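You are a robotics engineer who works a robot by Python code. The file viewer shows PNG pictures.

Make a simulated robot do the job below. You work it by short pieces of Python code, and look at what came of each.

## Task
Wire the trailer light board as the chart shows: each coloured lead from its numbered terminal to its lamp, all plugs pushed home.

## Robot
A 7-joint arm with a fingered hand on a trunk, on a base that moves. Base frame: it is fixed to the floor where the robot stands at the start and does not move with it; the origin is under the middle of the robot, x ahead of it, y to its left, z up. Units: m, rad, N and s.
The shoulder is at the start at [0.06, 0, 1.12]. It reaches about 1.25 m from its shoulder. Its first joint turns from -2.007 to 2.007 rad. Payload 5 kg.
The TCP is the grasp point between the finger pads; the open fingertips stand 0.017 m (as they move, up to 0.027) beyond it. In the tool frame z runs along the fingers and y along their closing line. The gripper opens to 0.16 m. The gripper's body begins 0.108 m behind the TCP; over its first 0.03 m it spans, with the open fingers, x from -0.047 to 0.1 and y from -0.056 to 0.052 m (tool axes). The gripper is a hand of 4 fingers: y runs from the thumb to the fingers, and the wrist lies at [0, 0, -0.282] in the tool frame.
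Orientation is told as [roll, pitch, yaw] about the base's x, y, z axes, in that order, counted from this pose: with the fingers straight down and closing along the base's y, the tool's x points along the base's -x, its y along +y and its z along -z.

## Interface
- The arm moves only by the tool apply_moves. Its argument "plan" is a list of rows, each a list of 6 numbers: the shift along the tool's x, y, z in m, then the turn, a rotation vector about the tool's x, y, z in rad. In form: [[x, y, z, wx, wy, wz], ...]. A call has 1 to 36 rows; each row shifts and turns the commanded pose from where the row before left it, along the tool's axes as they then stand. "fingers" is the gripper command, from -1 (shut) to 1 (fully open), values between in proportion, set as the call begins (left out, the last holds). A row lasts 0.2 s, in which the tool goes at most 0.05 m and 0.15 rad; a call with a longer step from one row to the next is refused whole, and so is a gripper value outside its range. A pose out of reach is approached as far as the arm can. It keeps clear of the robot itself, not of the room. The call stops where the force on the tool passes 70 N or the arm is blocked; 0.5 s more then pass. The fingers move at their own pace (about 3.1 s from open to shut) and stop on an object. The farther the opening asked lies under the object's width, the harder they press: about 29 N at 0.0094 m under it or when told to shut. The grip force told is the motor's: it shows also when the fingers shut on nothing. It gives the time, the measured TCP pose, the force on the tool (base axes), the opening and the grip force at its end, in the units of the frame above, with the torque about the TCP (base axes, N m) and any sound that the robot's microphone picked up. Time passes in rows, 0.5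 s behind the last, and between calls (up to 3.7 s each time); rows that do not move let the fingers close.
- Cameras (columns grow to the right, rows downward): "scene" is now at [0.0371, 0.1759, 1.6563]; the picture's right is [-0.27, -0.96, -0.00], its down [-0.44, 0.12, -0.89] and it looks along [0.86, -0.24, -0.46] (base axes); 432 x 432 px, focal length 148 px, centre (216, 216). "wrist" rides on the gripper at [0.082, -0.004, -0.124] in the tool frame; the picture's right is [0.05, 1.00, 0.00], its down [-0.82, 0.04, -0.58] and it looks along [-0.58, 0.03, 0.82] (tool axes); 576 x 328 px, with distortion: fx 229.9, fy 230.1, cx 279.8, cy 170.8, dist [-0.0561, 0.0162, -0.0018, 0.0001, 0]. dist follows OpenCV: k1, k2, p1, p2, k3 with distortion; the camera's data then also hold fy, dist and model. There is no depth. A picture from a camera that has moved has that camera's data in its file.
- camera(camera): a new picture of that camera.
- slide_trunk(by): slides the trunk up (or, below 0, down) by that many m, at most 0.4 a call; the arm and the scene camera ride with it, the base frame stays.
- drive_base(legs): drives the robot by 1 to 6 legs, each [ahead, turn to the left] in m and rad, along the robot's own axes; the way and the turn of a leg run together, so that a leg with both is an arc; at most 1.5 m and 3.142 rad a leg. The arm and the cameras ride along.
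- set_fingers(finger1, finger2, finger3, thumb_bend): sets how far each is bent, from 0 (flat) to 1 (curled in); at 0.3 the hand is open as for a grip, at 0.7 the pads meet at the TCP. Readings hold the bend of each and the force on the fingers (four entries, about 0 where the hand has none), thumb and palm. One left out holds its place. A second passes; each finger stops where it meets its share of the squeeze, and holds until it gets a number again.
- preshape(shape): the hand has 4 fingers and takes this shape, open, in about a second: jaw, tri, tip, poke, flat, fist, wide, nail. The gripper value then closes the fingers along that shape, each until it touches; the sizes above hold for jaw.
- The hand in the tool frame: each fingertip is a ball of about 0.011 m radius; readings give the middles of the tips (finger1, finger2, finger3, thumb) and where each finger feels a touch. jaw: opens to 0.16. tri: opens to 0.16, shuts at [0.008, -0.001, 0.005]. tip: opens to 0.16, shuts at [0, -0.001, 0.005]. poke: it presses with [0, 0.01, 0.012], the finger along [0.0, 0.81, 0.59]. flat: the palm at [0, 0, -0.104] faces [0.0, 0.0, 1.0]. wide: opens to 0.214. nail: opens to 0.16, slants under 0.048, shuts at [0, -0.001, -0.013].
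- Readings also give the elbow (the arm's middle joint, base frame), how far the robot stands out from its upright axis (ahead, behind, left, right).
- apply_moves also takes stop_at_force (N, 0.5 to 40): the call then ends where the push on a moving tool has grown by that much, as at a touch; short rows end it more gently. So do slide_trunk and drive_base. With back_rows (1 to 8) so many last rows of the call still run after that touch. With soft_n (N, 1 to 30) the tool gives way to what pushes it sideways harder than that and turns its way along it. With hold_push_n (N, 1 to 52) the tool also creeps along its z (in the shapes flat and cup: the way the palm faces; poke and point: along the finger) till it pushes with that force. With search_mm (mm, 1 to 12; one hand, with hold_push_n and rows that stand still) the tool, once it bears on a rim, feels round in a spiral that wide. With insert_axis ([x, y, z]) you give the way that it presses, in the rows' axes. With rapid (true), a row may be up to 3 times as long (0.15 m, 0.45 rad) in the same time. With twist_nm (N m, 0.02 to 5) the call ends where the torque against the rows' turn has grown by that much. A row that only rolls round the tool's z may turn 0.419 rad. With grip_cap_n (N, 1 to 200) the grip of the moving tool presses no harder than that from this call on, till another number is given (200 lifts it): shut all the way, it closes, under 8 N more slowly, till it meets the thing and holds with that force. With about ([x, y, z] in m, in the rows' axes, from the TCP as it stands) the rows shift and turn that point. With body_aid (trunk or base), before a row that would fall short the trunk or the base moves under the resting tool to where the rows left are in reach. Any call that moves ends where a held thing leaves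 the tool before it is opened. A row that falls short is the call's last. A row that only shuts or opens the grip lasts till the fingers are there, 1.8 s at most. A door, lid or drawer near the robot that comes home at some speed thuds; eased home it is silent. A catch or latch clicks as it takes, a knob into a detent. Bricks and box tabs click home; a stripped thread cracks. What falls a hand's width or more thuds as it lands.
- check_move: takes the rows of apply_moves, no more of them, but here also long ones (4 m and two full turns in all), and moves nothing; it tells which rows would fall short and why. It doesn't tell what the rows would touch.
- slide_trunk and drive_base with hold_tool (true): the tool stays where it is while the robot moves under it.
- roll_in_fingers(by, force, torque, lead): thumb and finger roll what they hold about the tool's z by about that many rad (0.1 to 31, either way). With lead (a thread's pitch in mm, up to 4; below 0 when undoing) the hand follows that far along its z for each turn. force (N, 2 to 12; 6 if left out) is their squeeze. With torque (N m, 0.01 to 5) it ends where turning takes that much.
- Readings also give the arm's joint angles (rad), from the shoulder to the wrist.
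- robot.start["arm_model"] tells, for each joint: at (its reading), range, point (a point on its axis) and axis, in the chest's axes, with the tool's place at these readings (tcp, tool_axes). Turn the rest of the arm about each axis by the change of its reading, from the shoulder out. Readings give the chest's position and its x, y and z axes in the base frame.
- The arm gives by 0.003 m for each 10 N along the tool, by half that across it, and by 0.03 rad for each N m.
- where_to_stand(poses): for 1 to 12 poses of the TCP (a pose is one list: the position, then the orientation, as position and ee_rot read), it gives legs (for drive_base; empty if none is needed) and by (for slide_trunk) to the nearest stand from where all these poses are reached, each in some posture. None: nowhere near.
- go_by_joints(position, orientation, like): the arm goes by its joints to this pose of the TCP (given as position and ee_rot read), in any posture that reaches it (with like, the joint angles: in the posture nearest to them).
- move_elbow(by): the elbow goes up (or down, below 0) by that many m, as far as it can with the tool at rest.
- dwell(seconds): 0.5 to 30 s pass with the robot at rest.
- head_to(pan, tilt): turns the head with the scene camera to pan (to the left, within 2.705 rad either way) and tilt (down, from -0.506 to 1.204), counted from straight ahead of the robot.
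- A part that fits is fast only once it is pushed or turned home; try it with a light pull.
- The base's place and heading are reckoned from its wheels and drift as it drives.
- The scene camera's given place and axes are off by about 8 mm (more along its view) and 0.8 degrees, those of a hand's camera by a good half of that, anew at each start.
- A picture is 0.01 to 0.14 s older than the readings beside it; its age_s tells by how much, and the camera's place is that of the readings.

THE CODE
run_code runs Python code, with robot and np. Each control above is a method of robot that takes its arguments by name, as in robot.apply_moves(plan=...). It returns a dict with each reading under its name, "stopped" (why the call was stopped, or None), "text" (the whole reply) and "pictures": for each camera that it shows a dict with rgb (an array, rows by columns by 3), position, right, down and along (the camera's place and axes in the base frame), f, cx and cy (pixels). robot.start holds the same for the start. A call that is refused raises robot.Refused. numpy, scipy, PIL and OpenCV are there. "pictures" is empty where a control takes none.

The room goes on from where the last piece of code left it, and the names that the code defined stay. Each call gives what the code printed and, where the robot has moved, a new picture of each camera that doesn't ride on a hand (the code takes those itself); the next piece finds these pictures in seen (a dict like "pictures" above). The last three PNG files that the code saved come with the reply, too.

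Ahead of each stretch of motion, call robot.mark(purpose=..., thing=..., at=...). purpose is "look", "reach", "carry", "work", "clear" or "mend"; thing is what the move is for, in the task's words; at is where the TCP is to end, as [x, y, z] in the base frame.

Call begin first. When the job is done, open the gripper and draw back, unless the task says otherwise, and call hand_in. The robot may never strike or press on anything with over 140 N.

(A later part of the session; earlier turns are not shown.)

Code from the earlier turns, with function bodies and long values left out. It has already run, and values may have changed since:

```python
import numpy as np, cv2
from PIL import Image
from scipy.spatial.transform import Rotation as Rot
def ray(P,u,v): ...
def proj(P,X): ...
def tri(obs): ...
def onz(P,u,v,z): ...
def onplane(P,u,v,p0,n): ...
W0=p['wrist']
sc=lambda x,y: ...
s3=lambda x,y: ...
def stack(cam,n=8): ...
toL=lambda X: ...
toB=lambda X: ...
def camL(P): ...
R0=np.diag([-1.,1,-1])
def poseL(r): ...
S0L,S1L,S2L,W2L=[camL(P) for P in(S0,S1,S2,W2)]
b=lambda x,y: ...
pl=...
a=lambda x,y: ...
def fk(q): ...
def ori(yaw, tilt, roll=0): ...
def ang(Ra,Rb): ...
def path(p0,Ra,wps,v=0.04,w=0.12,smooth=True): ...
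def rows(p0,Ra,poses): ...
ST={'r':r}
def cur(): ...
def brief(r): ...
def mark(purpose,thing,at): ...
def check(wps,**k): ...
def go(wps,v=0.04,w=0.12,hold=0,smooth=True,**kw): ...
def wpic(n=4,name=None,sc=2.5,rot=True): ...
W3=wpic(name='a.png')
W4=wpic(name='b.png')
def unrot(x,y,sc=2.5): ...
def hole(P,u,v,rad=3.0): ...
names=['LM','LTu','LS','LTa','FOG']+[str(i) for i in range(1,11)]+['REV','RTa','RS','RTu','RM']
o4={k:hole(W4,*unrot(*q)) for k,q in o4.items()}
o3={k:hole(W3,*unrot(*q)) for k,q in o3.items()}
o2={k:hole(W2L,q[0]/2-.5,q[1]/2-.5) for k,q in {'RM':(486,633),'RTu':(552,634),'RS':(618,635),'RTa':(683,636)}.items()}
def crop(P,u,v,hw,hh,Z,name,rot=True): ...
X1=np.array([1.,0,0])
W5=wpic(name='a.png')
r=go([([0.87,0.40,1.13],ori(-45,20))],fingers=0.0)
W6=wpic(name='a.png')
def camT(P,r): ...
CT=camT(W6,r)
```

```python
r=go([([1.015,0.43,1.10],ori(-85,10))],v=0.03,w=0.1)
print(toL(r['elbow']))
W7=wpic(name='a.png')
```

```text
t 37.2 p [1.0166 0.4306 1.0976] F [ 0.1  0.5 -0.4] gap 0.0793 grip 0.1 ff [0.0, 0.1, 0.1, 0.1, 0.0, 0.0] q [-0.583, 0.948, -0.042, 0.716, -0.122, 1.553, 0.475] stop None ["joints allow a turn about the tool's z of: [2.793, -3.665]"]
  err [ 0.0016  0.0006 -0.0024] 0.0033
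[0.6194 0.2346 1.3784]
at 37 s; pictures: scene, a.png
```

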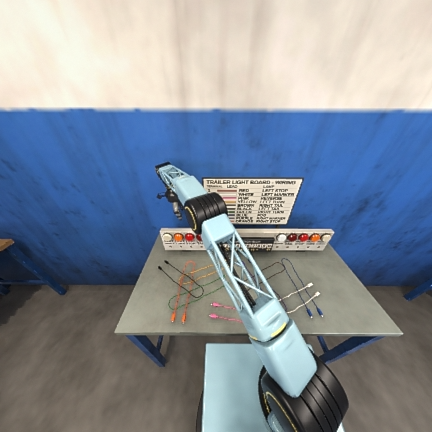

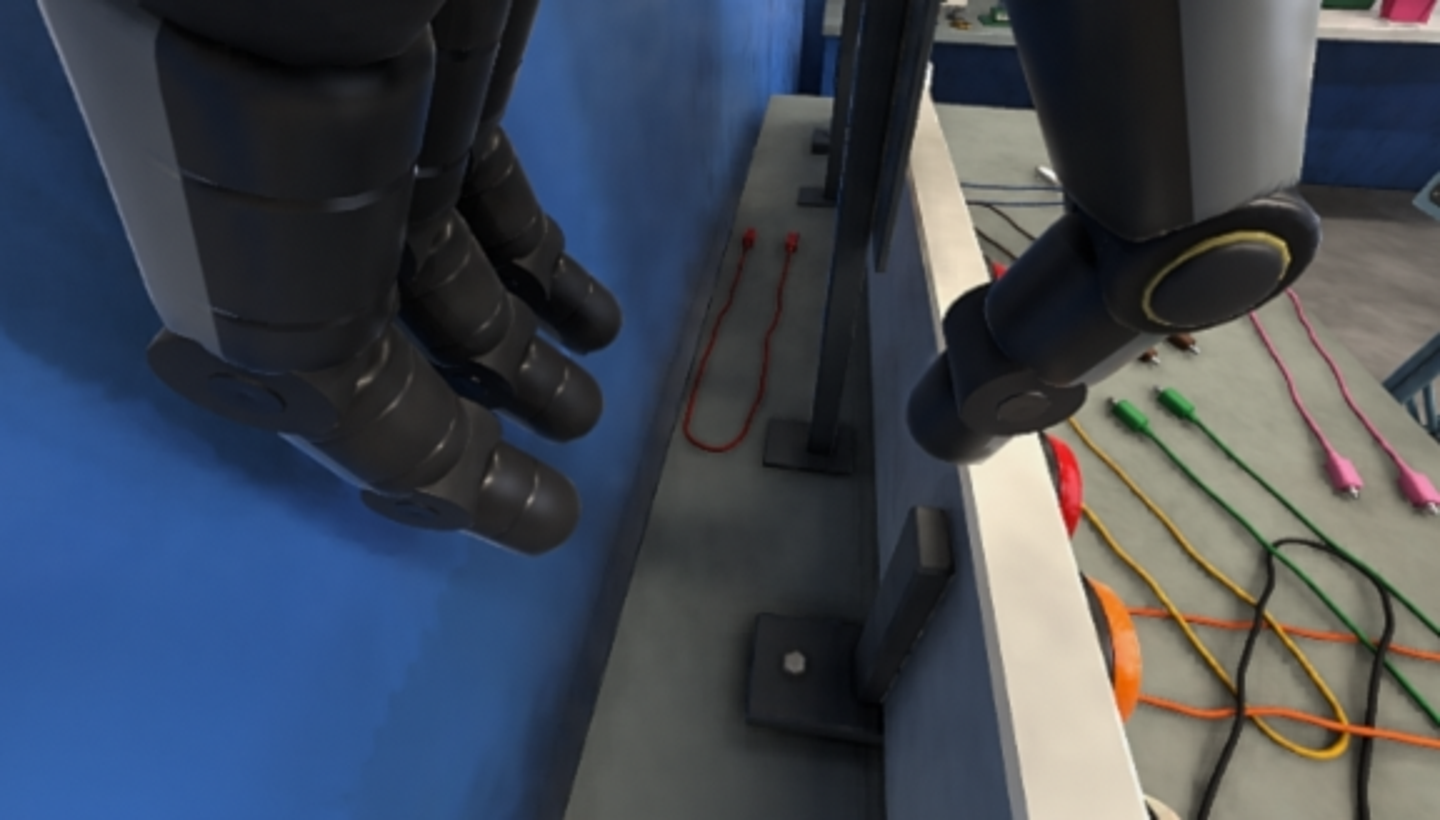

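```python
for n,q in dict(plugA=(749,238),plugB=(792,242),apex=(712,450),legA=(686,425),legB=(750,425),legA2=(716,330),legB2=(770,335),foot1=(763,465),foot2=(770,420),foot3=(852,473),post1=(808,452),post2=(835,455),footR=(797,204),postR=(826,198),bfoot1=(745,725),bfoot2=(757,613),bpost1=(857,695),bpost2=(882,708),rear1=(566,815),rear2=(670,440),rear3=(772,97)).items():
    print(n,onz(W7,*unrot(*q),0.845))
print('wall/floor',onz(W7,*unrot(560,700),0),onz(W7,*unrot(690,330),0))
for n,q in dict(bposttop=(916,507),bposttop2=(918,572)).items():print(n,onplane(W7,*unrot(*q),[0.958,0,0],X1))
print('chart bottom',onplane(W7,*unrot(877,270),[0,0.276,0],np.array([0,1.,0])),onplane(W7,*unrot(886,270),[0,0.276,0],np.array([0,1.,0])))
print('post up',[onplane(W7,*unrot(*q),[0,0.24,0],np.array([0,1.,0])) for q in[(828,300),(860,300),(862,20),(905,20)]])
print('board top',[onz(W7,*unrot(*q),1.035) for q in[(1013,815),(1030,815),(1148,815)]])
fa=crop(W7,*unrot(800,300),60,100,7,'a.png')
print(W7['position'])
```

```text
plugA [ 1.0776 -0.0988  0.845 ]
plugB [ 1.0244 -0.0972  0.845 ]
apex [1.0649 0.24   0.845 ]
legA [1.0913 0.2163 0.845 ]
legB [1.0377 0.2085 0.845 ]
legA2 [1.0876 0.0863 0.845 ]
legB2 [1.0331 0.0863 0.845 ]
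foot1 [1.0222 0.2493 0.845 ]
foot2 [1.0216 0.2004 0.845 ]
foot3 [0.952  0.2473 0.845 ]
post1 [0.9875 0.2309 0.845 ]
post2 [0.9657 0.231  0.845 ]
footR [ 1.0248 -0.1986  0.845 ]
postR [ 0.9864 -0.2229  0.845 ]
bfoot1 [1.0117 0.4369 0.845 ]
bfoot2 [1.0127 0.3702 0.845 ]
bpost1 [0.9483 0.4119 0.845 ]
bpost2 [0.9338 0.4172 0.845 ]
rear1 [1.0984 0.4932 0.845 ]
rear2 [1.101  0.2345 0.845 ]
rear3 [ 1.1013 -0.6373  0.845 ]
wall/floor [1.3942 0.2221 0.    ] [ 1.3694 -0.9432  0.    ]
bposttop [0.958  0.4133 1.0408]
bposttop2 [0.958  0.4355 1.0365]
chart bottom [0.9681 0.276  1.0475] [0.9637 0.276  1.048 ]
post up [array([0.9888, 0.24  , 1.0012]), array([0.9697, 0.24  , 1.0033]), array([0.9902, 0.24  , 1.1508]), array([0.9718, 0.24  , 1.1516])]
board top [array([0.9386, 0.4988, 1.035 ]), array([0.9343, 0.4983, 1.035 ]), array([0.9045, 0.4947, 1.035 ])]
[1.0038 0.5327 1.207 ]
at 37 s; pictures: a.png
```

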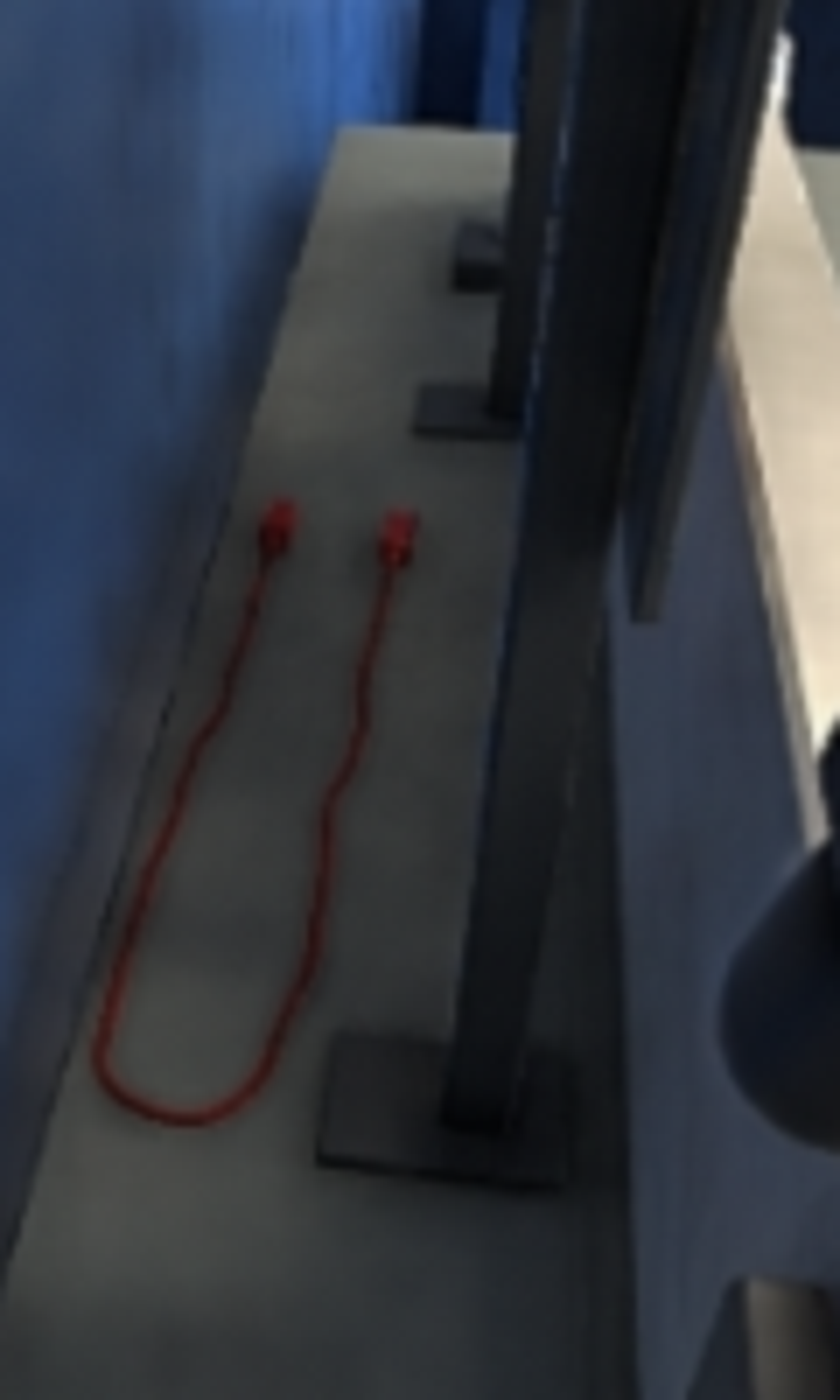

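```python
import time
c=robot.camera(camera='wrist');print(c.keys());print(c['text'])
for i in range(3):
    c=robot.camera(camera='wrist');P=c['pictures']['wrist'];print(P['position'],P['along'],c.get('position'),c.get('ee_rot'))
print(ST['r']['position'],ST['r']['ee_rot'])
p_=np.array(robot.start['position']);R_=Rot.from_euler('xyz',robot.start['ee_rot']).as_matrix()@R0
print(R_.T@(W0['position']-p_),[R_.T@W0[k] for k in('right','down','along')])
fa=crop(W6,*unrot(1200,600),100,70,8,'a.png')
```

```text
dict_keys(['stopped', 'text', 'taken', 'pictures'])
taken
[0.8218 0.154  1.207 ] [ 0.6636 -0.2542 -0.7035] None None
[0.8218 0.154  1.207 ] [ 0.6636 -0.2542 -0.7035] None None
[0.8218 0.154  1.207 ] [ 0.6636 -0.2542 -0.7035] None None
[0.9176, 0.1164, 1.0976] [0.003, -0.173, -0.412]
[ 0.0822 -0.0037 -0.1261] [array([0.0481, 0.9989, 0.0021]), array([-0.815 ,  0.0404, -0.5782]), array([-0.5776,  0.0262,  0.8158])]
at 37 s; pictures: a.png
```

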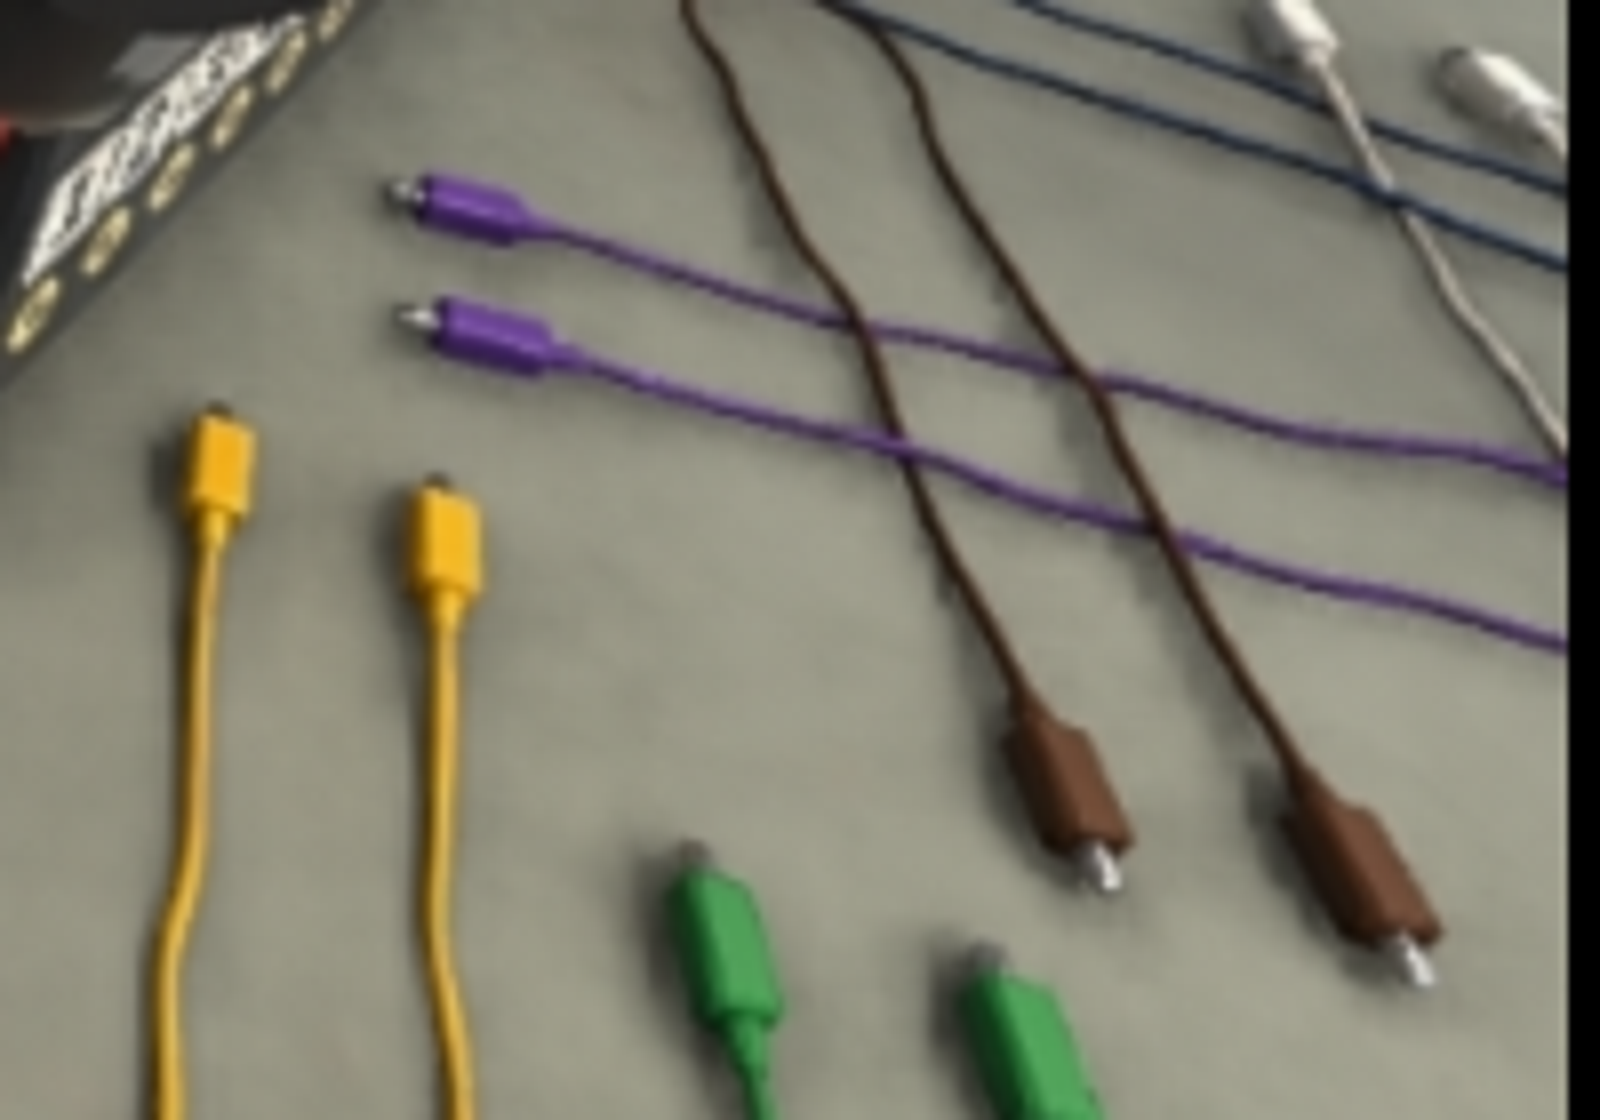

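```python
from scipy.optimize import least_squares
from scipy.spatial import ConvexHull
from scipy.ndimage import map_coordinates
import itertools
DIM=dict(L=0.030,W=0.015,H=0.015,rr=0.002,pin=0.013)
_i=np.arange(60)+.5;_ph=np.arccos(1-2*_i/60);_th=np.pi*(1+5**.5)*_i
SPH=np.r_[np.c_[np.cos(_th)*np.sin(_ph),np.sin(_th)*np.sin(_ph),np.cos(_ph)],np.eye(3),-np.eye(3),np.array([v for v in itertools.product([-1,0,1],repeat=3) if np.abs(v).sum()==2])/2**.5]
def boxpts(D):
    h=np.array([D['L'],D['W'],D['H']])/2-D['rr'];out=[]
    for s in itertools.product([-1,1],repeat=3):
        s=np.array(s);m=(SPH*s>=-1e-9).all(1);out.append(s*h+SPH[m]*D['rr'])
    return np.vstack(out)
def cyl(x0,x1,r0,r1):
    t=np.linspace(0,2*np.pi,12,endpoint=False)
    return np.r_[np.c_[np.full(12,x0),r0*np.cos(t),r0*np.sin(t)],np.c_[np.full(12,x1),r1*np.cos(t),r1*np.sin(t)]]
def hull(uv): return uv[ConvexHull(uv).vertices]
def sdist(H,pts):
    A=H;B=np.roll(H,-1,0);E=B-A;l=np.linalg.norm(E,axis=1)+1e-12;N=np.c_[E[:,1],-E[:,0]]/l[:,None]
    return ((pts[:,None]-A[None])*N[None]).sum(2).max(1)
def plughulls(P,X,R,D=None):
    D=D or DIM
    f=lambda q:hull(proj(P,q@R.T+X))
    return f(boxpts(D)),f(cyl(-D['L']/2,-D['L']/2-0.025,0.004,0.003)),f(cyl(D['L']/2,D['L']/2+D['pin'],0.0022,0.0022))
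def edges(P,X,R,rng=2.5,excl=None):
    H,Hr,Hp=plughulls(P,X,R)
    A=H;B=np.roll(H,-1,0);l=np.linalg.norm(B-A,axis=1);s=np.r_[0,np.cumsum(l)]
    ts=np.arange(0,s[-1],0.8);i=np.searchsorted(s,ts,side='right')-1
    E=(B-A)[i]/l[i][:,None];pts=A[i]+E*(ts-s[i])[:,None];N=np.c_[E[:,1],-E[:,0]]
    out1=pts+N*1.0
    ok=(sdist(Hr,out1)>1.0)&(sdist(Hp,out1)>1.0)&(pts[:,0]>5)&(pts[:,0]<570)&(pts[:,1]>4)&(pts[:,1]<323)
    if excl is not None: ok&=~excl(pts+N*1.5)
    pts,N=pts[ok],N[ok]
    if len(pts)==0:return pts
    im=P['rgb'].astype(float);o=np.arange(-rng-1,rng+1.01,0.25)
    S=pts[:,None]+N[:,None]*o[None,:,None]
    V=np.stack([map_coordinates(im[...,c],[S[...,1],S[...,0]],order=3 if False else 1,mode='nearest') for c in range(3)],-1)
    G=V[:,4:]-V[:,:-4];og=o[2:-2]
    lum=G.mean(-1,keepdims=True);G2=(G-lum)+0.45*lum
    g=np.linalg.norm(G2,axis=-1)*np.exp(-0.5*(og/(rng*1.2))**2)
    g0=np.linalg.norm(G2,axis=-1)
    j=g.argmax(1);res=[]
    for k in range(len(pts)):
        if g0[k,j[k]]<7 or j[k] in(0,len(og)-1):continue
        m=np.abs(og-og[j[k]])<=1.01;w_=np.clip(g0[k]-0.5*g0[k,j[k]],0,None)*m
        res.append(pts[k]+N[k]*(w_@og/w_.sum()))
    return np.array(res).reshape(-1,2)
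Rz=lambda a:Rot.from_euler('z',a).as_matrix()
def fitflat(P,x,y,yaw,z,rngs=(4,2.5,1.5,1.5),excl=None):
    v=np.array([x,y,yaw])
    for rg in rngs:
        e=edges(P,np.array([v[0],v[1],z]),Rz(v[2]),rg,excl)
        if len(e)<8:return v,e,9
        s=least_squares(lambda q:sdist(plughulls(P,np.array([q[0],q[1],z]),Rz(q[2]))[0],e),v,x_scale=[.001,.001,.05],diff_step=None,loss='soft_l1',f_scale=0.4);v=s.x
    return v,e,np.sqrt(np.mean(s.fun**2))
def overlay(P,X,R,e=None,hw=24,Z=8,extra=None,cen=None):
    u,v=proj(P,X)[0] if cen is None else cen
    x0,y0=int(round(u))-hw,int(round(v))-hw
    im=np.array(Image.fromarray(P['rgb']).crop((x0,y0,x0+2*hw,y0+2*hw)).resize((2*hw*Z,2*hw*Z),Image.BICUBIC))
    T=lambda q:np.round(((q-[x0,y0])+.5)*Z*16-8).astype(np.int32)
    Hs=plughulls(P,X,R)
    for H,c in zip((Hs[0],Hs[2]),((0,255,255),(255,255,0))):cv2.polylines(im,[T(H)],True,c,1,cv2.LINE_AA,4)
    if e is not None:
        for q in e:cv2.circle(im,tuple(int(t) for t in T(q)),20,(255,0,255),-1,cv2.LINE_AA,4)
    for q in (extra if extra is not None else []):cv2.polylines(im,[T(q)],True,(0,255,0),1,cv2.LINE_AA,4)
    return im[::-1,::-1]
def sheet(ims,name,nc=4):
    h=max(i.shape[0] for i in ims);w=max(i.shape[1] for i in ims);nr=(len(ims)+nc-1)//nc
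    S=np.zeros((nr*h,min(nc,len(ims))*w,3),np.uint8)
    for k,i in enumerate(ims):S[k//nc*h:k//nc*h+i.shape[0],k%nc*w:k%nc*w+i.shape[1]]=i
    Image.fromarray(S).save(name)
VIEWS={'2':W2L,'3':W3,'4':W4,'5':W5,'6':W6,'7':W7}
u2=lambda x,y:(1440-x*1.25,820-y*1.25)
seeds={ # body middle, a point further along the pin
('blueA','3'):((968,703),(978,745)),('blueB','3'):((1065,696),(1078,740)),('blueB','2'):(u2(743,312),u2(749,283)),
('whiteA','3'):((1040,469),(1066,460)),('whiteB','3'):((1080,540),(1105,528)),('whiteA','2'):(u2(671,453),u2(648,459)),('whiteB','2'):(u2(670,406),u2(645,413)),
('brownA','3'):((452,441),(420,452)),('brownB','3'):((464,503),(430,515)),('brownA','6'):((1282,670),(1296,698)),('brownB','6'):((1376,696),(1393,728)),('brownA','2'):(u2(1103,462),u2(1130,457)),('brownB','2'):(u2(1117,426),u2(1146,419)),
('pinkA','3'):((161,591),(133,583)),('pinkB','3'):((82,687),(50,679)),('pinkA','7'):((1343,472),(1356,496)),('pinkB','7'):((1417,488),(1435,511)),
('purpleA','3'):((554,304),(550,287)),('purpleB','3'):((615,287),(610,271)),('purpleA','4'):((699,738),(690,713)),('purpleB','4'):((768,713),(756,693)),('purpleA','6'):((1104,530),(1076,524)),('purpleB','6'):((1097,490),(1072,485)),
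('yellowA','4'):((567,696),(597,689)),('yellowB','4'):((573,751),(606,743)),('yellowA','6'):((1018,570),(1018,551)),('yellowB','6'):((1089,593),(1087,573)),
('greenA','6'):((1176,720),(1167,690)),('greenB','6'):((1273,755),(1259,722)),('greenA','7'):((1130,414),(1112,402)),('greenB','7'):((1178,403),(1160,391)),
('blackA','4'):((19,682),(22,664)),('blackA','3'):((17,289),(3,280))}
ZP=0.852;EOBS={};ims=[];FIT={}
for (n,vn),(c0,c1) in seeds.items():
    P=VIEWS[vn];A_=onz(P,*unrot(*c0),ZP);B_=onz(P,*unrot(*c1),ZP);yaw=np.arctan2(*(B_-A_)[1::-1])
    v,e,rms=fitflat(P,A_[0],A_[1],yaw,ZP,rngs=(2.5,1.5,1.5));EOBS[n,vn]=e;FIT[n,vn]=v
    print(n,vn,v[:2],round(np.degrees(v[2]),1),len(e),round(rms,2));ims.append(overlay(P,np.r_[v[:2],ZP],Rz(v[2]),e,hw=18,Z=6))
sheet(ims,'a.png',7)
```

```text
blueA 3 [ 0.5356 -0.2597] -182.4 72 1.01
blueB 3 [ 0.5405 -0.3108] -180.5 71 0.91
blueB 2 [ 0.5354 -0.3125] -164.7 62 0.99
whiteA 3 [ 0.6735 -0.3306] -54.6 48 0.92
whiteB 3 [ 0.6234 -0.3436] -55.2 54 0.96
whiteA 2 [ 0.6712 -0.3326] -43.5 43 1.0
whiteB 2 [ 0.6219 -0.3448] -80.9 47 1.07
brownA 3 [0.6811 0.0616] 114.9 55 0.85
brownB 3 [0.6333 0.0364] 105.7 53 0.97
brownA 6 [0.6762 0.0628] 116.8 65 0.63
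brownB 6 [0.6306 0.0385] 119.8 74 0.55
brownA 2 [0.6758 0.0597] 102.8 64 0.97
brownB 2 [0.6314 0.0414] 100.2 58 0.9
pinkA 3 [0.5671 0.2027] 76.4 55 0.98
pinkB 3 [0.5152 0.2113] 84.5 69 1.08
pinkA 7 [0.5611 0.2031] 79.4 53 0.67
pinkB 7 [0.5085 0.205 ] 80.8 38 0.58
purpleA 3 [0.8126 0.0242] 27.5 41 0.72
purpleB 3 [ 0.8351 -0.0222] 19.8 39 0.6
purpleA 4 [0.809  0.0236] 17.2 55 0.79
purpleB 4 [ 0.8326 -0.0223] 18.4 53 0.87
purpleA 6 [0.8095 0.0228] 39.2 50 0.85
purpleB 6 [ 0.8299 -0.0251] 21.8 45 0.78
yellowA 4 [0.8397 0.1252] -43.2 51 1.01
yellowB 4 [0.795 0.106] -89.5 51 1.01
yellowA 6 [0.8378 0.1265] -80.0 45 0.8
yellowB 6 [0.7905 0.1041] -81.6 45 0.89
greenA 6 [0.716  0.1597] -72.4 67 0.8
greenB 6 [0.6704 0.1363] -61.9 78 0.56
greenA 7 [0.7148 0.1599] -62.4 49 0.5
greenB 7 [0.666  0.1382] -72.0 45 0.67
blackA 4 [0.8146 0.517 ] 57.0 27 0.65
blackA 3 [0.8202 0.5234] 59.9 22 0.37
at 37 s; pictures: a.png
```

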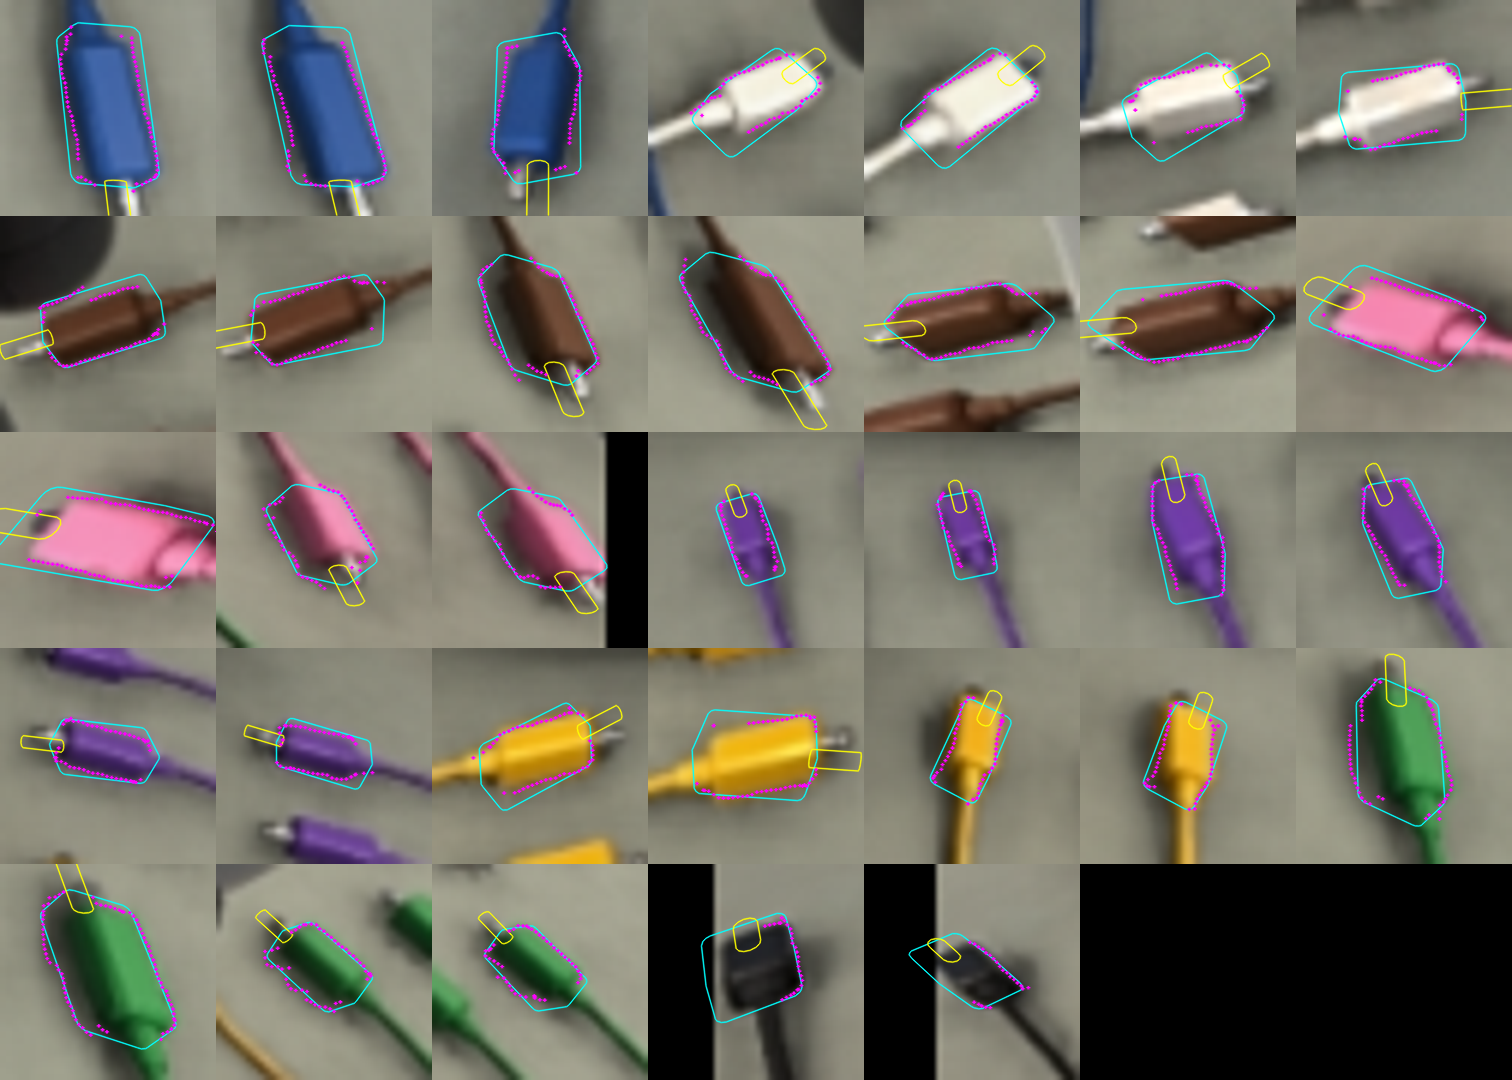

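```python
def feat(P,col):
    key='f_'+col
    if key in P:return P[key]
    im=P['rgb'].astype(float);R_,G_,B_=im[...,0],im[...,1],im[...,2]
    f={'blue':B_-(R_+G_)/2,'purple':(R_+B_)/2-G_,'pink':R_-G_,'red':R_-G_,'orange':R_-B_,'yellow':(R_+G_)/2-B_,'green':G_-(R_+B_)/2,'brown':R_-G_,'white':im.mean(2),'black':-im.mean(2)}[col]
    P[key]=f;return f
def edges(P,X,R,rng=2.5,excl=None,col='blue'):
    H,Hr,Hp=plughulls(P,X,R)
    A=H;B=np.roll(H,-1,0);l=np.linalg.norm(B-A,axis=1);s=np.r_[0,np.cumsum(l)]
    ts=np.arange(0,s[-1],0.8);i=np.searchsorted(s,ts,side='right')-1
    E=(B-A)[i]/l[i][:,None];pts=A[i]+E*(ts-s[i])[:,None];N=np.c_[E[:,1],-E[:,0]]
    out1=pts+N*1.0
    ok=(sdist(Hr,out1)>1.0)&(sdist(Hp,out1)>0.7)&(pts[:,0]>5)&(pts[:,0]<570)&(pts[:,1]>4)&(pts[:,1]<323)
    if excl is not None: ok&=~excl(pts+N*1.5)
    pts,N=pts[ok],N[ok]
    if len(pts)==0:return pts
    f=feat(P,col);o=np.arange(-rng-1.5,rng+1.51,0.25)
    S=pts[:,None]+N[:,None]*o[None,:,None]
    V=map_coordinates(f,[S[...,1],S[...,0]],order=1,mode='nearest')
    g0=V[:,:-4]-V[:,4:];og=o[2:-2]
    g=np.where(np.abs(og)<=rng,g0*np.exp(-0.5*(og/(rng*1.2))**2),-1)
    j=g.argmax(1);res=[]
    for k in range(len(pts)):
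        if g0[k,j[k]]<4 or abs(og[j[k]])>=rng-0.1:continue
        m=np.abs(og-og[j[k]])<=1.01;w_=np.clip(g0[k]-0.5*g0[k,j[k]],0,None)*m
        res.append(pts[k]+N[k]*(w_@og/w_.sum()))
    return np.array(res).reshape(-1,2)
def adj(P,c,dr=None):
    # c: shift in camera axes (3) and turn about camera axes (3); dr: base drift dx,dy,dyaw about the chest
    Q={k:v for k,v in P.items()};M=np.stack([P['right'],P['down'],P['along']],1)
    pos=P['position']+M@c[:3];M=M@Rot.from_rotvec(c[3:6]).as_matrix()
    if dr is not None:
        c0=np.array([0.197,0,0]);pos=Rz(dr[2])@(pos-c0)+c0+[dr[0],dr[1],0];M=Rz(dr[2])@M
    Q['position']=pos;Q['right'],Q['down'],Q['along']=M.T;return Q
SOCK={'2':o2,'3':o3,'4':o4}
SOCK['5']={k:hole(W5,*unrot(*q)) for k,q in {'LTa':(137,783),'FOG':(272,793)}.items()}
SOCK['6']={k:hole(W6,*unrot(*q)) for k,q in {'LTu':(629,777),'LS':(734,686),'LTa':(815,613),'FOG':(882,552)}.items()}
def sock(k,B):
    # B: X face, Y middle, z, yaw, box depth, inner lamp offset, dz of terminals
    if k.isdigit(): q=np.array([-B[4],(5.5-int(k))*0.034,B[6]])
    else:
        i=names.index(k);q=np.array([0,(B[5]+(4-i)*0.07) if i<5 else -(B[5]+(i-15)*0.07),0])
    return np.array([B[0],B[1],B[2]])+Rz(B[3])@q
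colof=lambda n:n[:-1]
PL={}
for (n,vn),(c0,c1) in seeds.items():
    if n not in PL:
        P=VIEWS[vn];A_=onz(P,*unrot(*c0),ZP);B_=onz(P,*unrot(*c1),ZP);PL[n]=np.r_[A_[:2],np.arctan2(*(B_-A_)[1::-1])]
for n,y in dict(blue=195,white=-62,brown=112,pink=80,purple=27,yellow=-68,green=-64,black=48).items():
    for s in'AB':
        if n+s in PL:PL[n+s][2]=np.radians(y)
DIM.update(L=0.027,W=0.013,H=0.012)
CAL=np.zeros(6);DR=np.zeros(3);BRD=np.array([0.91,0.006,0.9015,0,0.024,0.219,0])
keys=[k for k in seeds if k[0]!='blackA'];pn=sorted({k[0] for k in keys})
def vw(vn,cal,dr):return adj(VIEWS[vn],cal,None if vn in'567' else dr)
def unpack(x):return x[:6],x[6:9],x[9:16],x[16],dict(DIM,L=x[17],W=x[18],H=x[19]),{n:x[20+3*i:23+3*i] for i,n in enumerate(pn)}
def res(x):
    cal,dr,B,zp,D,pl_=unpack(x);V={vn:vw(vn,cal,dr) for vn in VIEWS};out=[];bp=boxpts(D)
    for n,vn in keys:
        q=pl_[n];out.append(0.35*sdist(hull(proj(V[vn],bp@Rz(q[2]).T+[q[0],q[1],zp])),EOBS[n,vn]))
    for vn,o in SOCK.items():
        for k,uv in o.items():out.append(proj(V[vn],sock(k,B))[0]-uv)
    out+= [cal[:3]/0.004*0.3,cal[3:]/0.008*0.3,dr/[0.004,0.002,0.005]*0.3]
    return np.concatenate(out)
x=np.r_[CAL,DR,BRD,ZP,DIM['L'],DIM['W'],DIM['H'],np.concatenate([PL[n] for n in pn])]
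for it,rg in enumerate((3,2,1.5)):
    cal,dr,B,zp,D,pl_=unpack(x);DIM.update(D)
    for n,vn in keys:
        P=vw(vn,cal,dr);q=pl_[n];X=np.r_[q[:2],zp]
        if it==0:X=onz(P,*unrot(*seeds[n,vn][0]),zp)
        EOBS[n,vn]=edges(P,X,Rz(q[2]),rg,None,colof(n))
    s=least_squares(res,x,loss='soft_l1',f_scale=0.4,x_scale=0.002,max_nfev=12);x=s.x
    cal,dr,B,zp,D,pl_=unpack(x);print(np.sqrt(np.mean(s.fun**2)),cal,dr,B,zp,D)
DIM.update(D);ims=[]
for n,vn in keys:ims.append(overlay(vw(vn,cal,dr),np.r_[pl_[n][:2],zp],Rz(pl_[n][2]),EOBS[n,vn],hw=18,Z=6))
sheet(ims,'a.png',7)
for n in pn:print(n,pl_[n][:2],np.degrees(pl_[n][2]).round(1))
```

```text
0.20835864819404362 [ 0.0071 -0.0049  0.0025  0.0046 -0.0029  0.0044] [-0.0013 -0.0013 -0.0001] [0.9075 0.0107 0.8924 0.002  0.0223 0.2208 0.0005] 0.8456140201357603 {'L': np.float64(0.026307581733333193), 'W': np.float64(0.012386143286762314), 'H': np.float64(0.010578793892675067), 'rr': 0.002, 'pin': 0.013}
0.163642590516044 [ 0.0075 -0.0048  0.0025  0.0039 -0.0032  0.0045] [-0.0014 -0.0007 -0.0011] [0.9075 0.0109 0.8928 0.001  0.0221 0.2208 0.0004] 0.8458090730985888 {'L': np.float64(0.02615239543727934), 'W': np.float64(0.0121879286130977), 'H': np.float64(0.010588384818068182), 'rr': 0.002, 'pin': 0.013}
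0.13512723690372472 [ 0.0076 -0.0048  0.0025  0.0037 -0.0032  0.0045] [-0.0013 -0.0011 -0.0006] [0.9077 0.0109 0.8929 0.0015 0.0221 0.2208 0.0004] 0.845854306901915 {'L': np.float64(0.026065159050691893), 'W': np.float64(0.012203081122933779), 'H': np.float64(0.010575736316600932), 'rr': 0.002, 'pin': 0.013}
blueA [ 0.5281 -0.2548] 184.9
blueB [ 0.5321 -0.3062] 185.8
brownA [0.6751 0.0689] 115.7
brownB [0.6293 0.0453] 117.5
greenA [0.7164 0.1626] -64.0
greenB [0.6695 0.141 ] -61.8
pinkA [0.5635 0.206 ] 81.6
pinkB [0.5119 0.2144] 80.4
purpleA [0.8106 0.03  ] 25.5
purpleB [ 0.8335 -0.0167] 25.8
whiteA [ 0.6704 -0.3297] -66.5
whiteB [ 0.6189 -0.3409] -62.8
yellowA [0.8412 0.1287] -67.7
yellowB [0.7933 0.1089] -68.3
at 37 s; pictures: a.png
```

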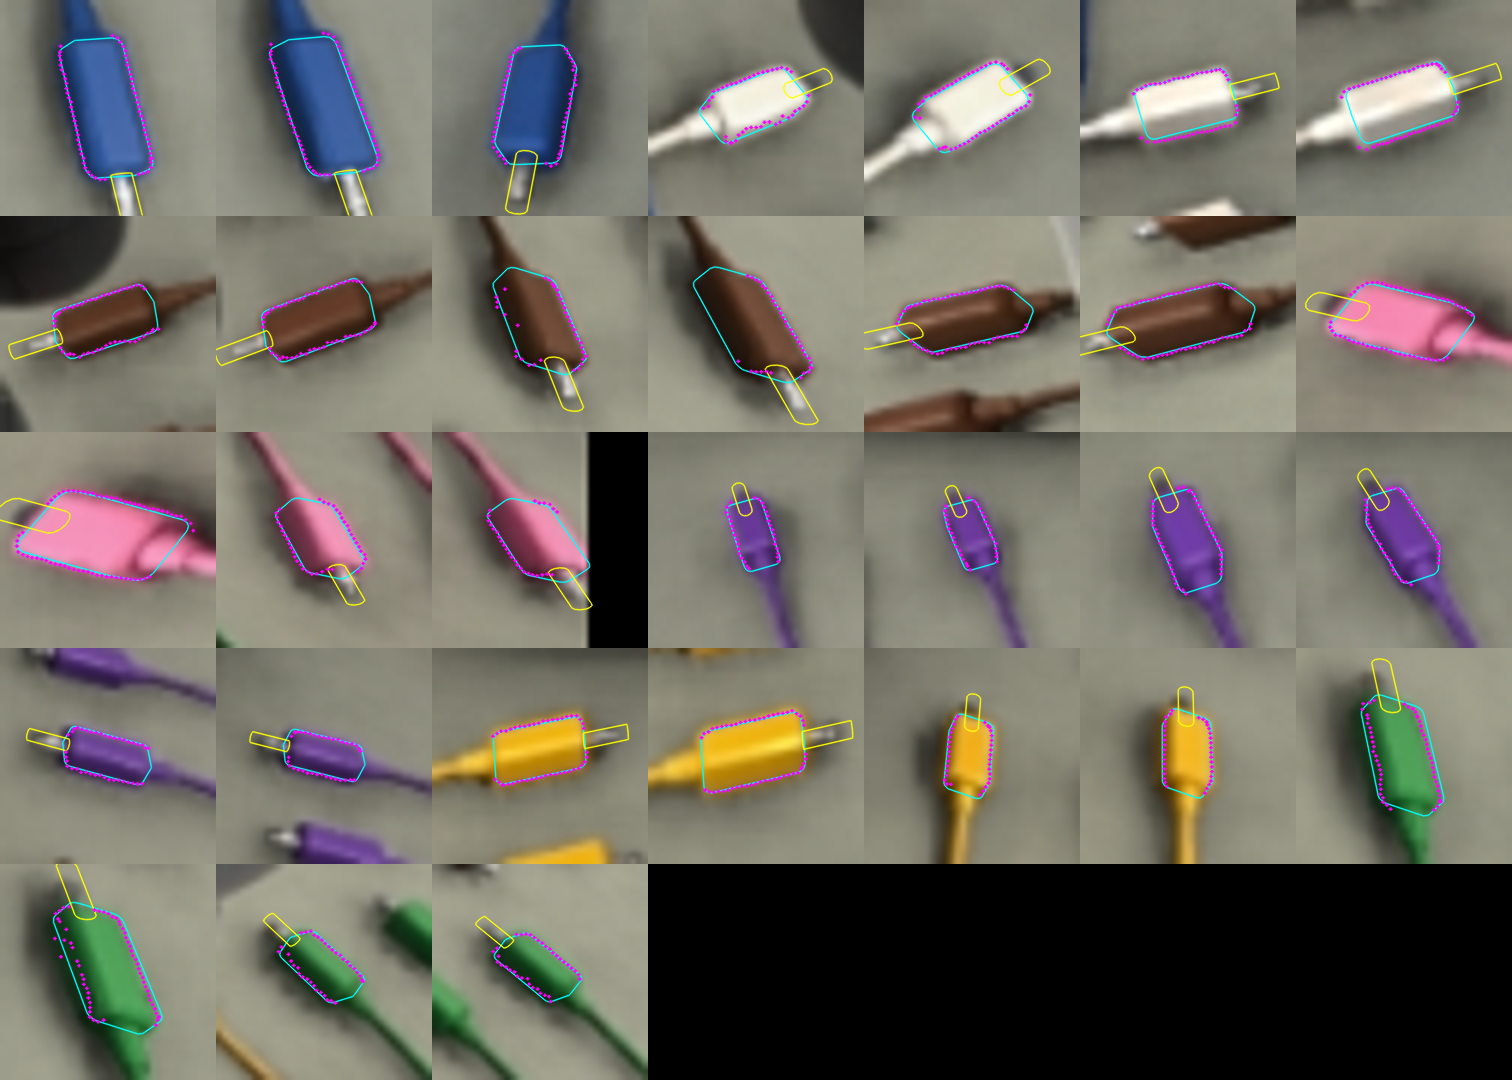

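```python
CAL,DR,BRD,ZP,_,PLf=unpack(x);PL.update({k:v.copy() for k,v in PLf.items()})
V={vn:vw(vn,CAL,DR) for vn in VIEWS}
print('FOG front',tri([(V['5'],*unrot(205,641)),(V['4'],*unrot(447,471)),(V['6'],*unrot(925,470))]))
print('REV front',tri([(V['5'],*unrot(1274,697)),(V['4'],*unrot(1037,502)),(V['3'],*unrot(864,84))]))
print('LTu front',tri([(V['6'],*unrot(634,716)),(V['4'],*unrot(191,460))]))
print('lamp bottom',onplane(V['5'],*unrot(205,695),[0.885,0,0],X1),onplane(V['5'],*unrot(205,590),[0.885,0,0],X1))
print('lamp from above',[onz(V['7'],*unrot(*q),0.99) for q in[(1140,665),(1082,490)]])
print('box top',onplane(V['5'],*unrot(700,690),[0.8856,0,0],X1),onplane(V['5'],*unrot(303,668),[0.8856,0,0],X1),onplane(V['5'],*unrot(1162,715),[0.8856,0,0],X1))
print('wall',onz(V['2'],30,158,0),onz(V['2'],70,160.5,0))
print('black',onz(V['4'],*unrot(19,682),ZP),onz(V['3'],*unrot(17,289),ZP))
S2a=S2L
for k in pl:
    if k+'A' in PL: print(k,[(onz(S2L,*b(*q),ZP)[:2]-min([PL[k+s][:2] for s in'AB'],key=lambda t:np.linalg.norm(t-onz(S2L,*b(*q),ZP)[:2]))).round(3) for q in pl[k]])
print([onz(S2L,*b(*q),ZP) for q in pl['black']+pl['orange']])
print('red',[onz(V['7'],*unrot(*q),ZP) for q in[(749,238),(792,242),(712,450),(808,452),(826,198),(670,440)]])
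```

```text
FOG front (array([0.8944, 0.2358, 0.9886]), [0.0005, 0.0034, 0.0036])
REV front (array([ 0.889 , -0.2078,  0.9931]), [0.0014, 0.0028, 0.0017])
LTu front (array([0.889 , 0.4418, 0.9912]), [0.0019, 0.0019])
lamp bottom [0.885  0.2293 0.97  ] [0.885  0.2195 1.0201]
lamp from above [array([0.8757, 0.4433, 0.99  ]), array([0.8755, 0.3657, 0.99  ])]
box top [0.8856 0.0196 0.9892] [0.8856 0.1836 0.9864] [ 0.8856 -0.1632  0.9864]
wall [ 1.1284 -1.8779  0.    ] [ 1.1349 -1.6401  0.    ]
black [0.8178 0.5235 0.8459] [0.8167 0.5216 0.8459]
Traceback (most recent call last):
  File "code20", line 14, in <module>
    if k+'A' in PL: print(k,[(onz(S2L,*b(*q),ZP)[:2]-min([PL[k+s][:2] for s in'AB'],key=lambda t:np.linalg.norm(t-onz(S2L,*b(*q),ZP)[:2]))).round(3) for q in pl[k]])
                                                          ~~^^^^^
KeyError: 'blackB'
at 37 s; pictures: none, as the robot has not moved
```

```python
print([onz(S2L,*b(*q),ZP) for q in pl['black']+pl['orange']+pl['pink']+pl['yellow']])
print('red',[onz(V['7'],*unrot(*q),ZP) for q in[(749,238),(792,242),(712,450),(808,452),(826,198),(670,440)]])
PL['blackA']=np.array([0.817,0.5225,np.radians(48)]);PL['blackB']=np.array([0.778,0.555,np.radians(48)])
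mark('reach','black lead',[0.778,0.555,0.85])
t0=time.time()
r=go([([0.86,0.47,1.12],ori(-40,15)),([0.73,0.50,1.02],ori(30,32))],v=0.04,w=0.12)
print('wall time',time.time()-t0)
r=robot.preshape(shape='nail');ST['r']=r;brief(r);print(r['fingertips'],r['bend'])
W8=wpic(name='a.png');r8=r
```

```text
[array([0.8442, 0.5247, 0.8459]), array([0.803 , 0.5561, 0.8459]), array([0.5288, 0.4075, 0.8459]), array([0.5269, 0.3566, 0.8459]), array([0.5859, 0.21  , 0.8459]), array([0.535 , 0.2173, 0.8459]), array([0.8697, 0.1332, 0.8459]), array([0.8167, 0.1115, 0.8459])]
red [array([ 1.08  , -0.0805,  0.8459]), array([ 1.0279, -0.0787,  0.8459]), array([1.0695, 0.2494, 0.8459]), array([0.9936, 0.241 , 0.8459]), array([ 0.9902, -0.2003,  0.8459]), array([1.1049, 0.2438, 0.8459])]
t 41.7 p [0.7307 0.5016 1.021 ] F [ 0.9  0.3 -0.8] gap 0.0793 grip 0.0 ff [0.0, 0.1, 0.1, 0.1, 0.0, 0.0] q [-0.782, 0.344, 0.131, 2.073, -0.892, 0.307, -0.396] stop None ["joints allow a turn about the tool's z of: [5.236, -2.793]"]
  err [0.0007 0.0016 0.001 ] 0.0042
wall time 6.053844690322876
t 42.6 p [0.7307 0.5013 1.0212] F [ 0.1  0.9 -0.6] gap 0.1597 grip 0.0 ff [0.1, 0.1, 0.1, 0.0, 0.0, 0.0] q [-0.78, 0.344, 0.133, 2.072, -0.888, 0.307, -0.398] stop None []
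[[0.0297, 0.1185, -0.0099], [-0.0004, 0.0903, 0.0074], [-0.0295, 0.1176, -0.0096], [0.0, -0.0892, 0.0061]] [0.07, 0.3, 0.07, 0.31]
at 43 s; pictures: scene, a.png
```

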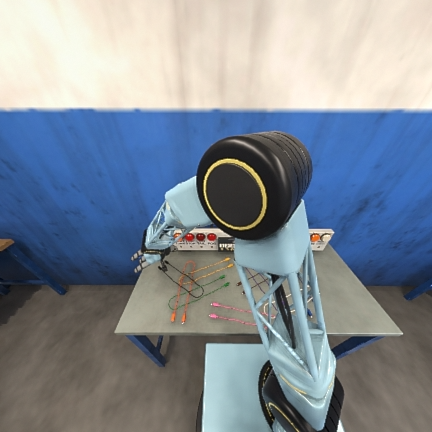

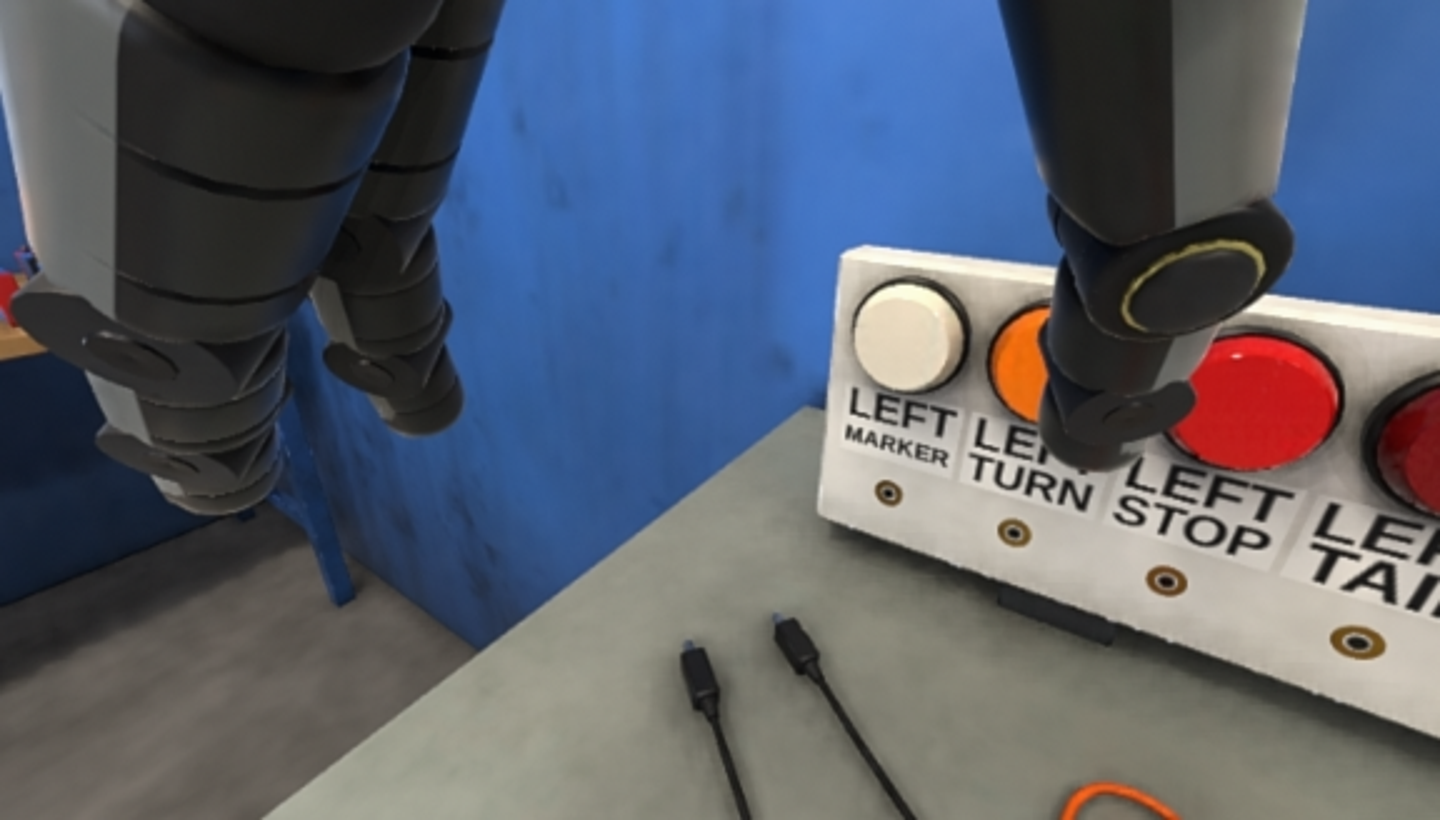

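```python
gv=lambda g:2*g/0.16-1
P=adj(W8,CAL)
for n,q in dict(blackB=(700,677),blackA=(797,644)).items():print(n,onz(P,*unrot(*q),ZP))
r=go([([0.745,0.52,0.93],ori(45,30))],v=0.012,w=0.04,hold=3,fingers=gv(0.026))
print(r['fingertips'],r['bend'])
W9=wpic(name='a.png');r9=r
```

```text
blackB [0.7717 0.5518 0.8459]
blackA [0.8151 0.522  0.8459]
t 45.7 p [0.7444 0.5185 0.9293] F [ 0.1 -0.8 -0.2] gap 0.0252 grip 0.1 ff [0.0, 0.0, 0.0, 0.0, 0.1, 0.1] q [-0.705, 0.513, 0.145, 2.053, -1.016, 0.096, -0.56] stop None ['mean force: [0.08, 0.45, -0.03]', "joints allow a turn about the tool's z of: [5.76, -2.793]"]
  err [-0.0006 -0.0015 -0.0007] 0.0076
[[0.0295, 0.1219, -0.0118], [-0.0002, 0.0207, -0.0114], [-0.0307, 0.122, -0.0115], [-0.0006, -0.0265, -0.0145]] [0.03, 0.7, 0.03, 0.54]
at 46 s; pictures: scene, a.png
```

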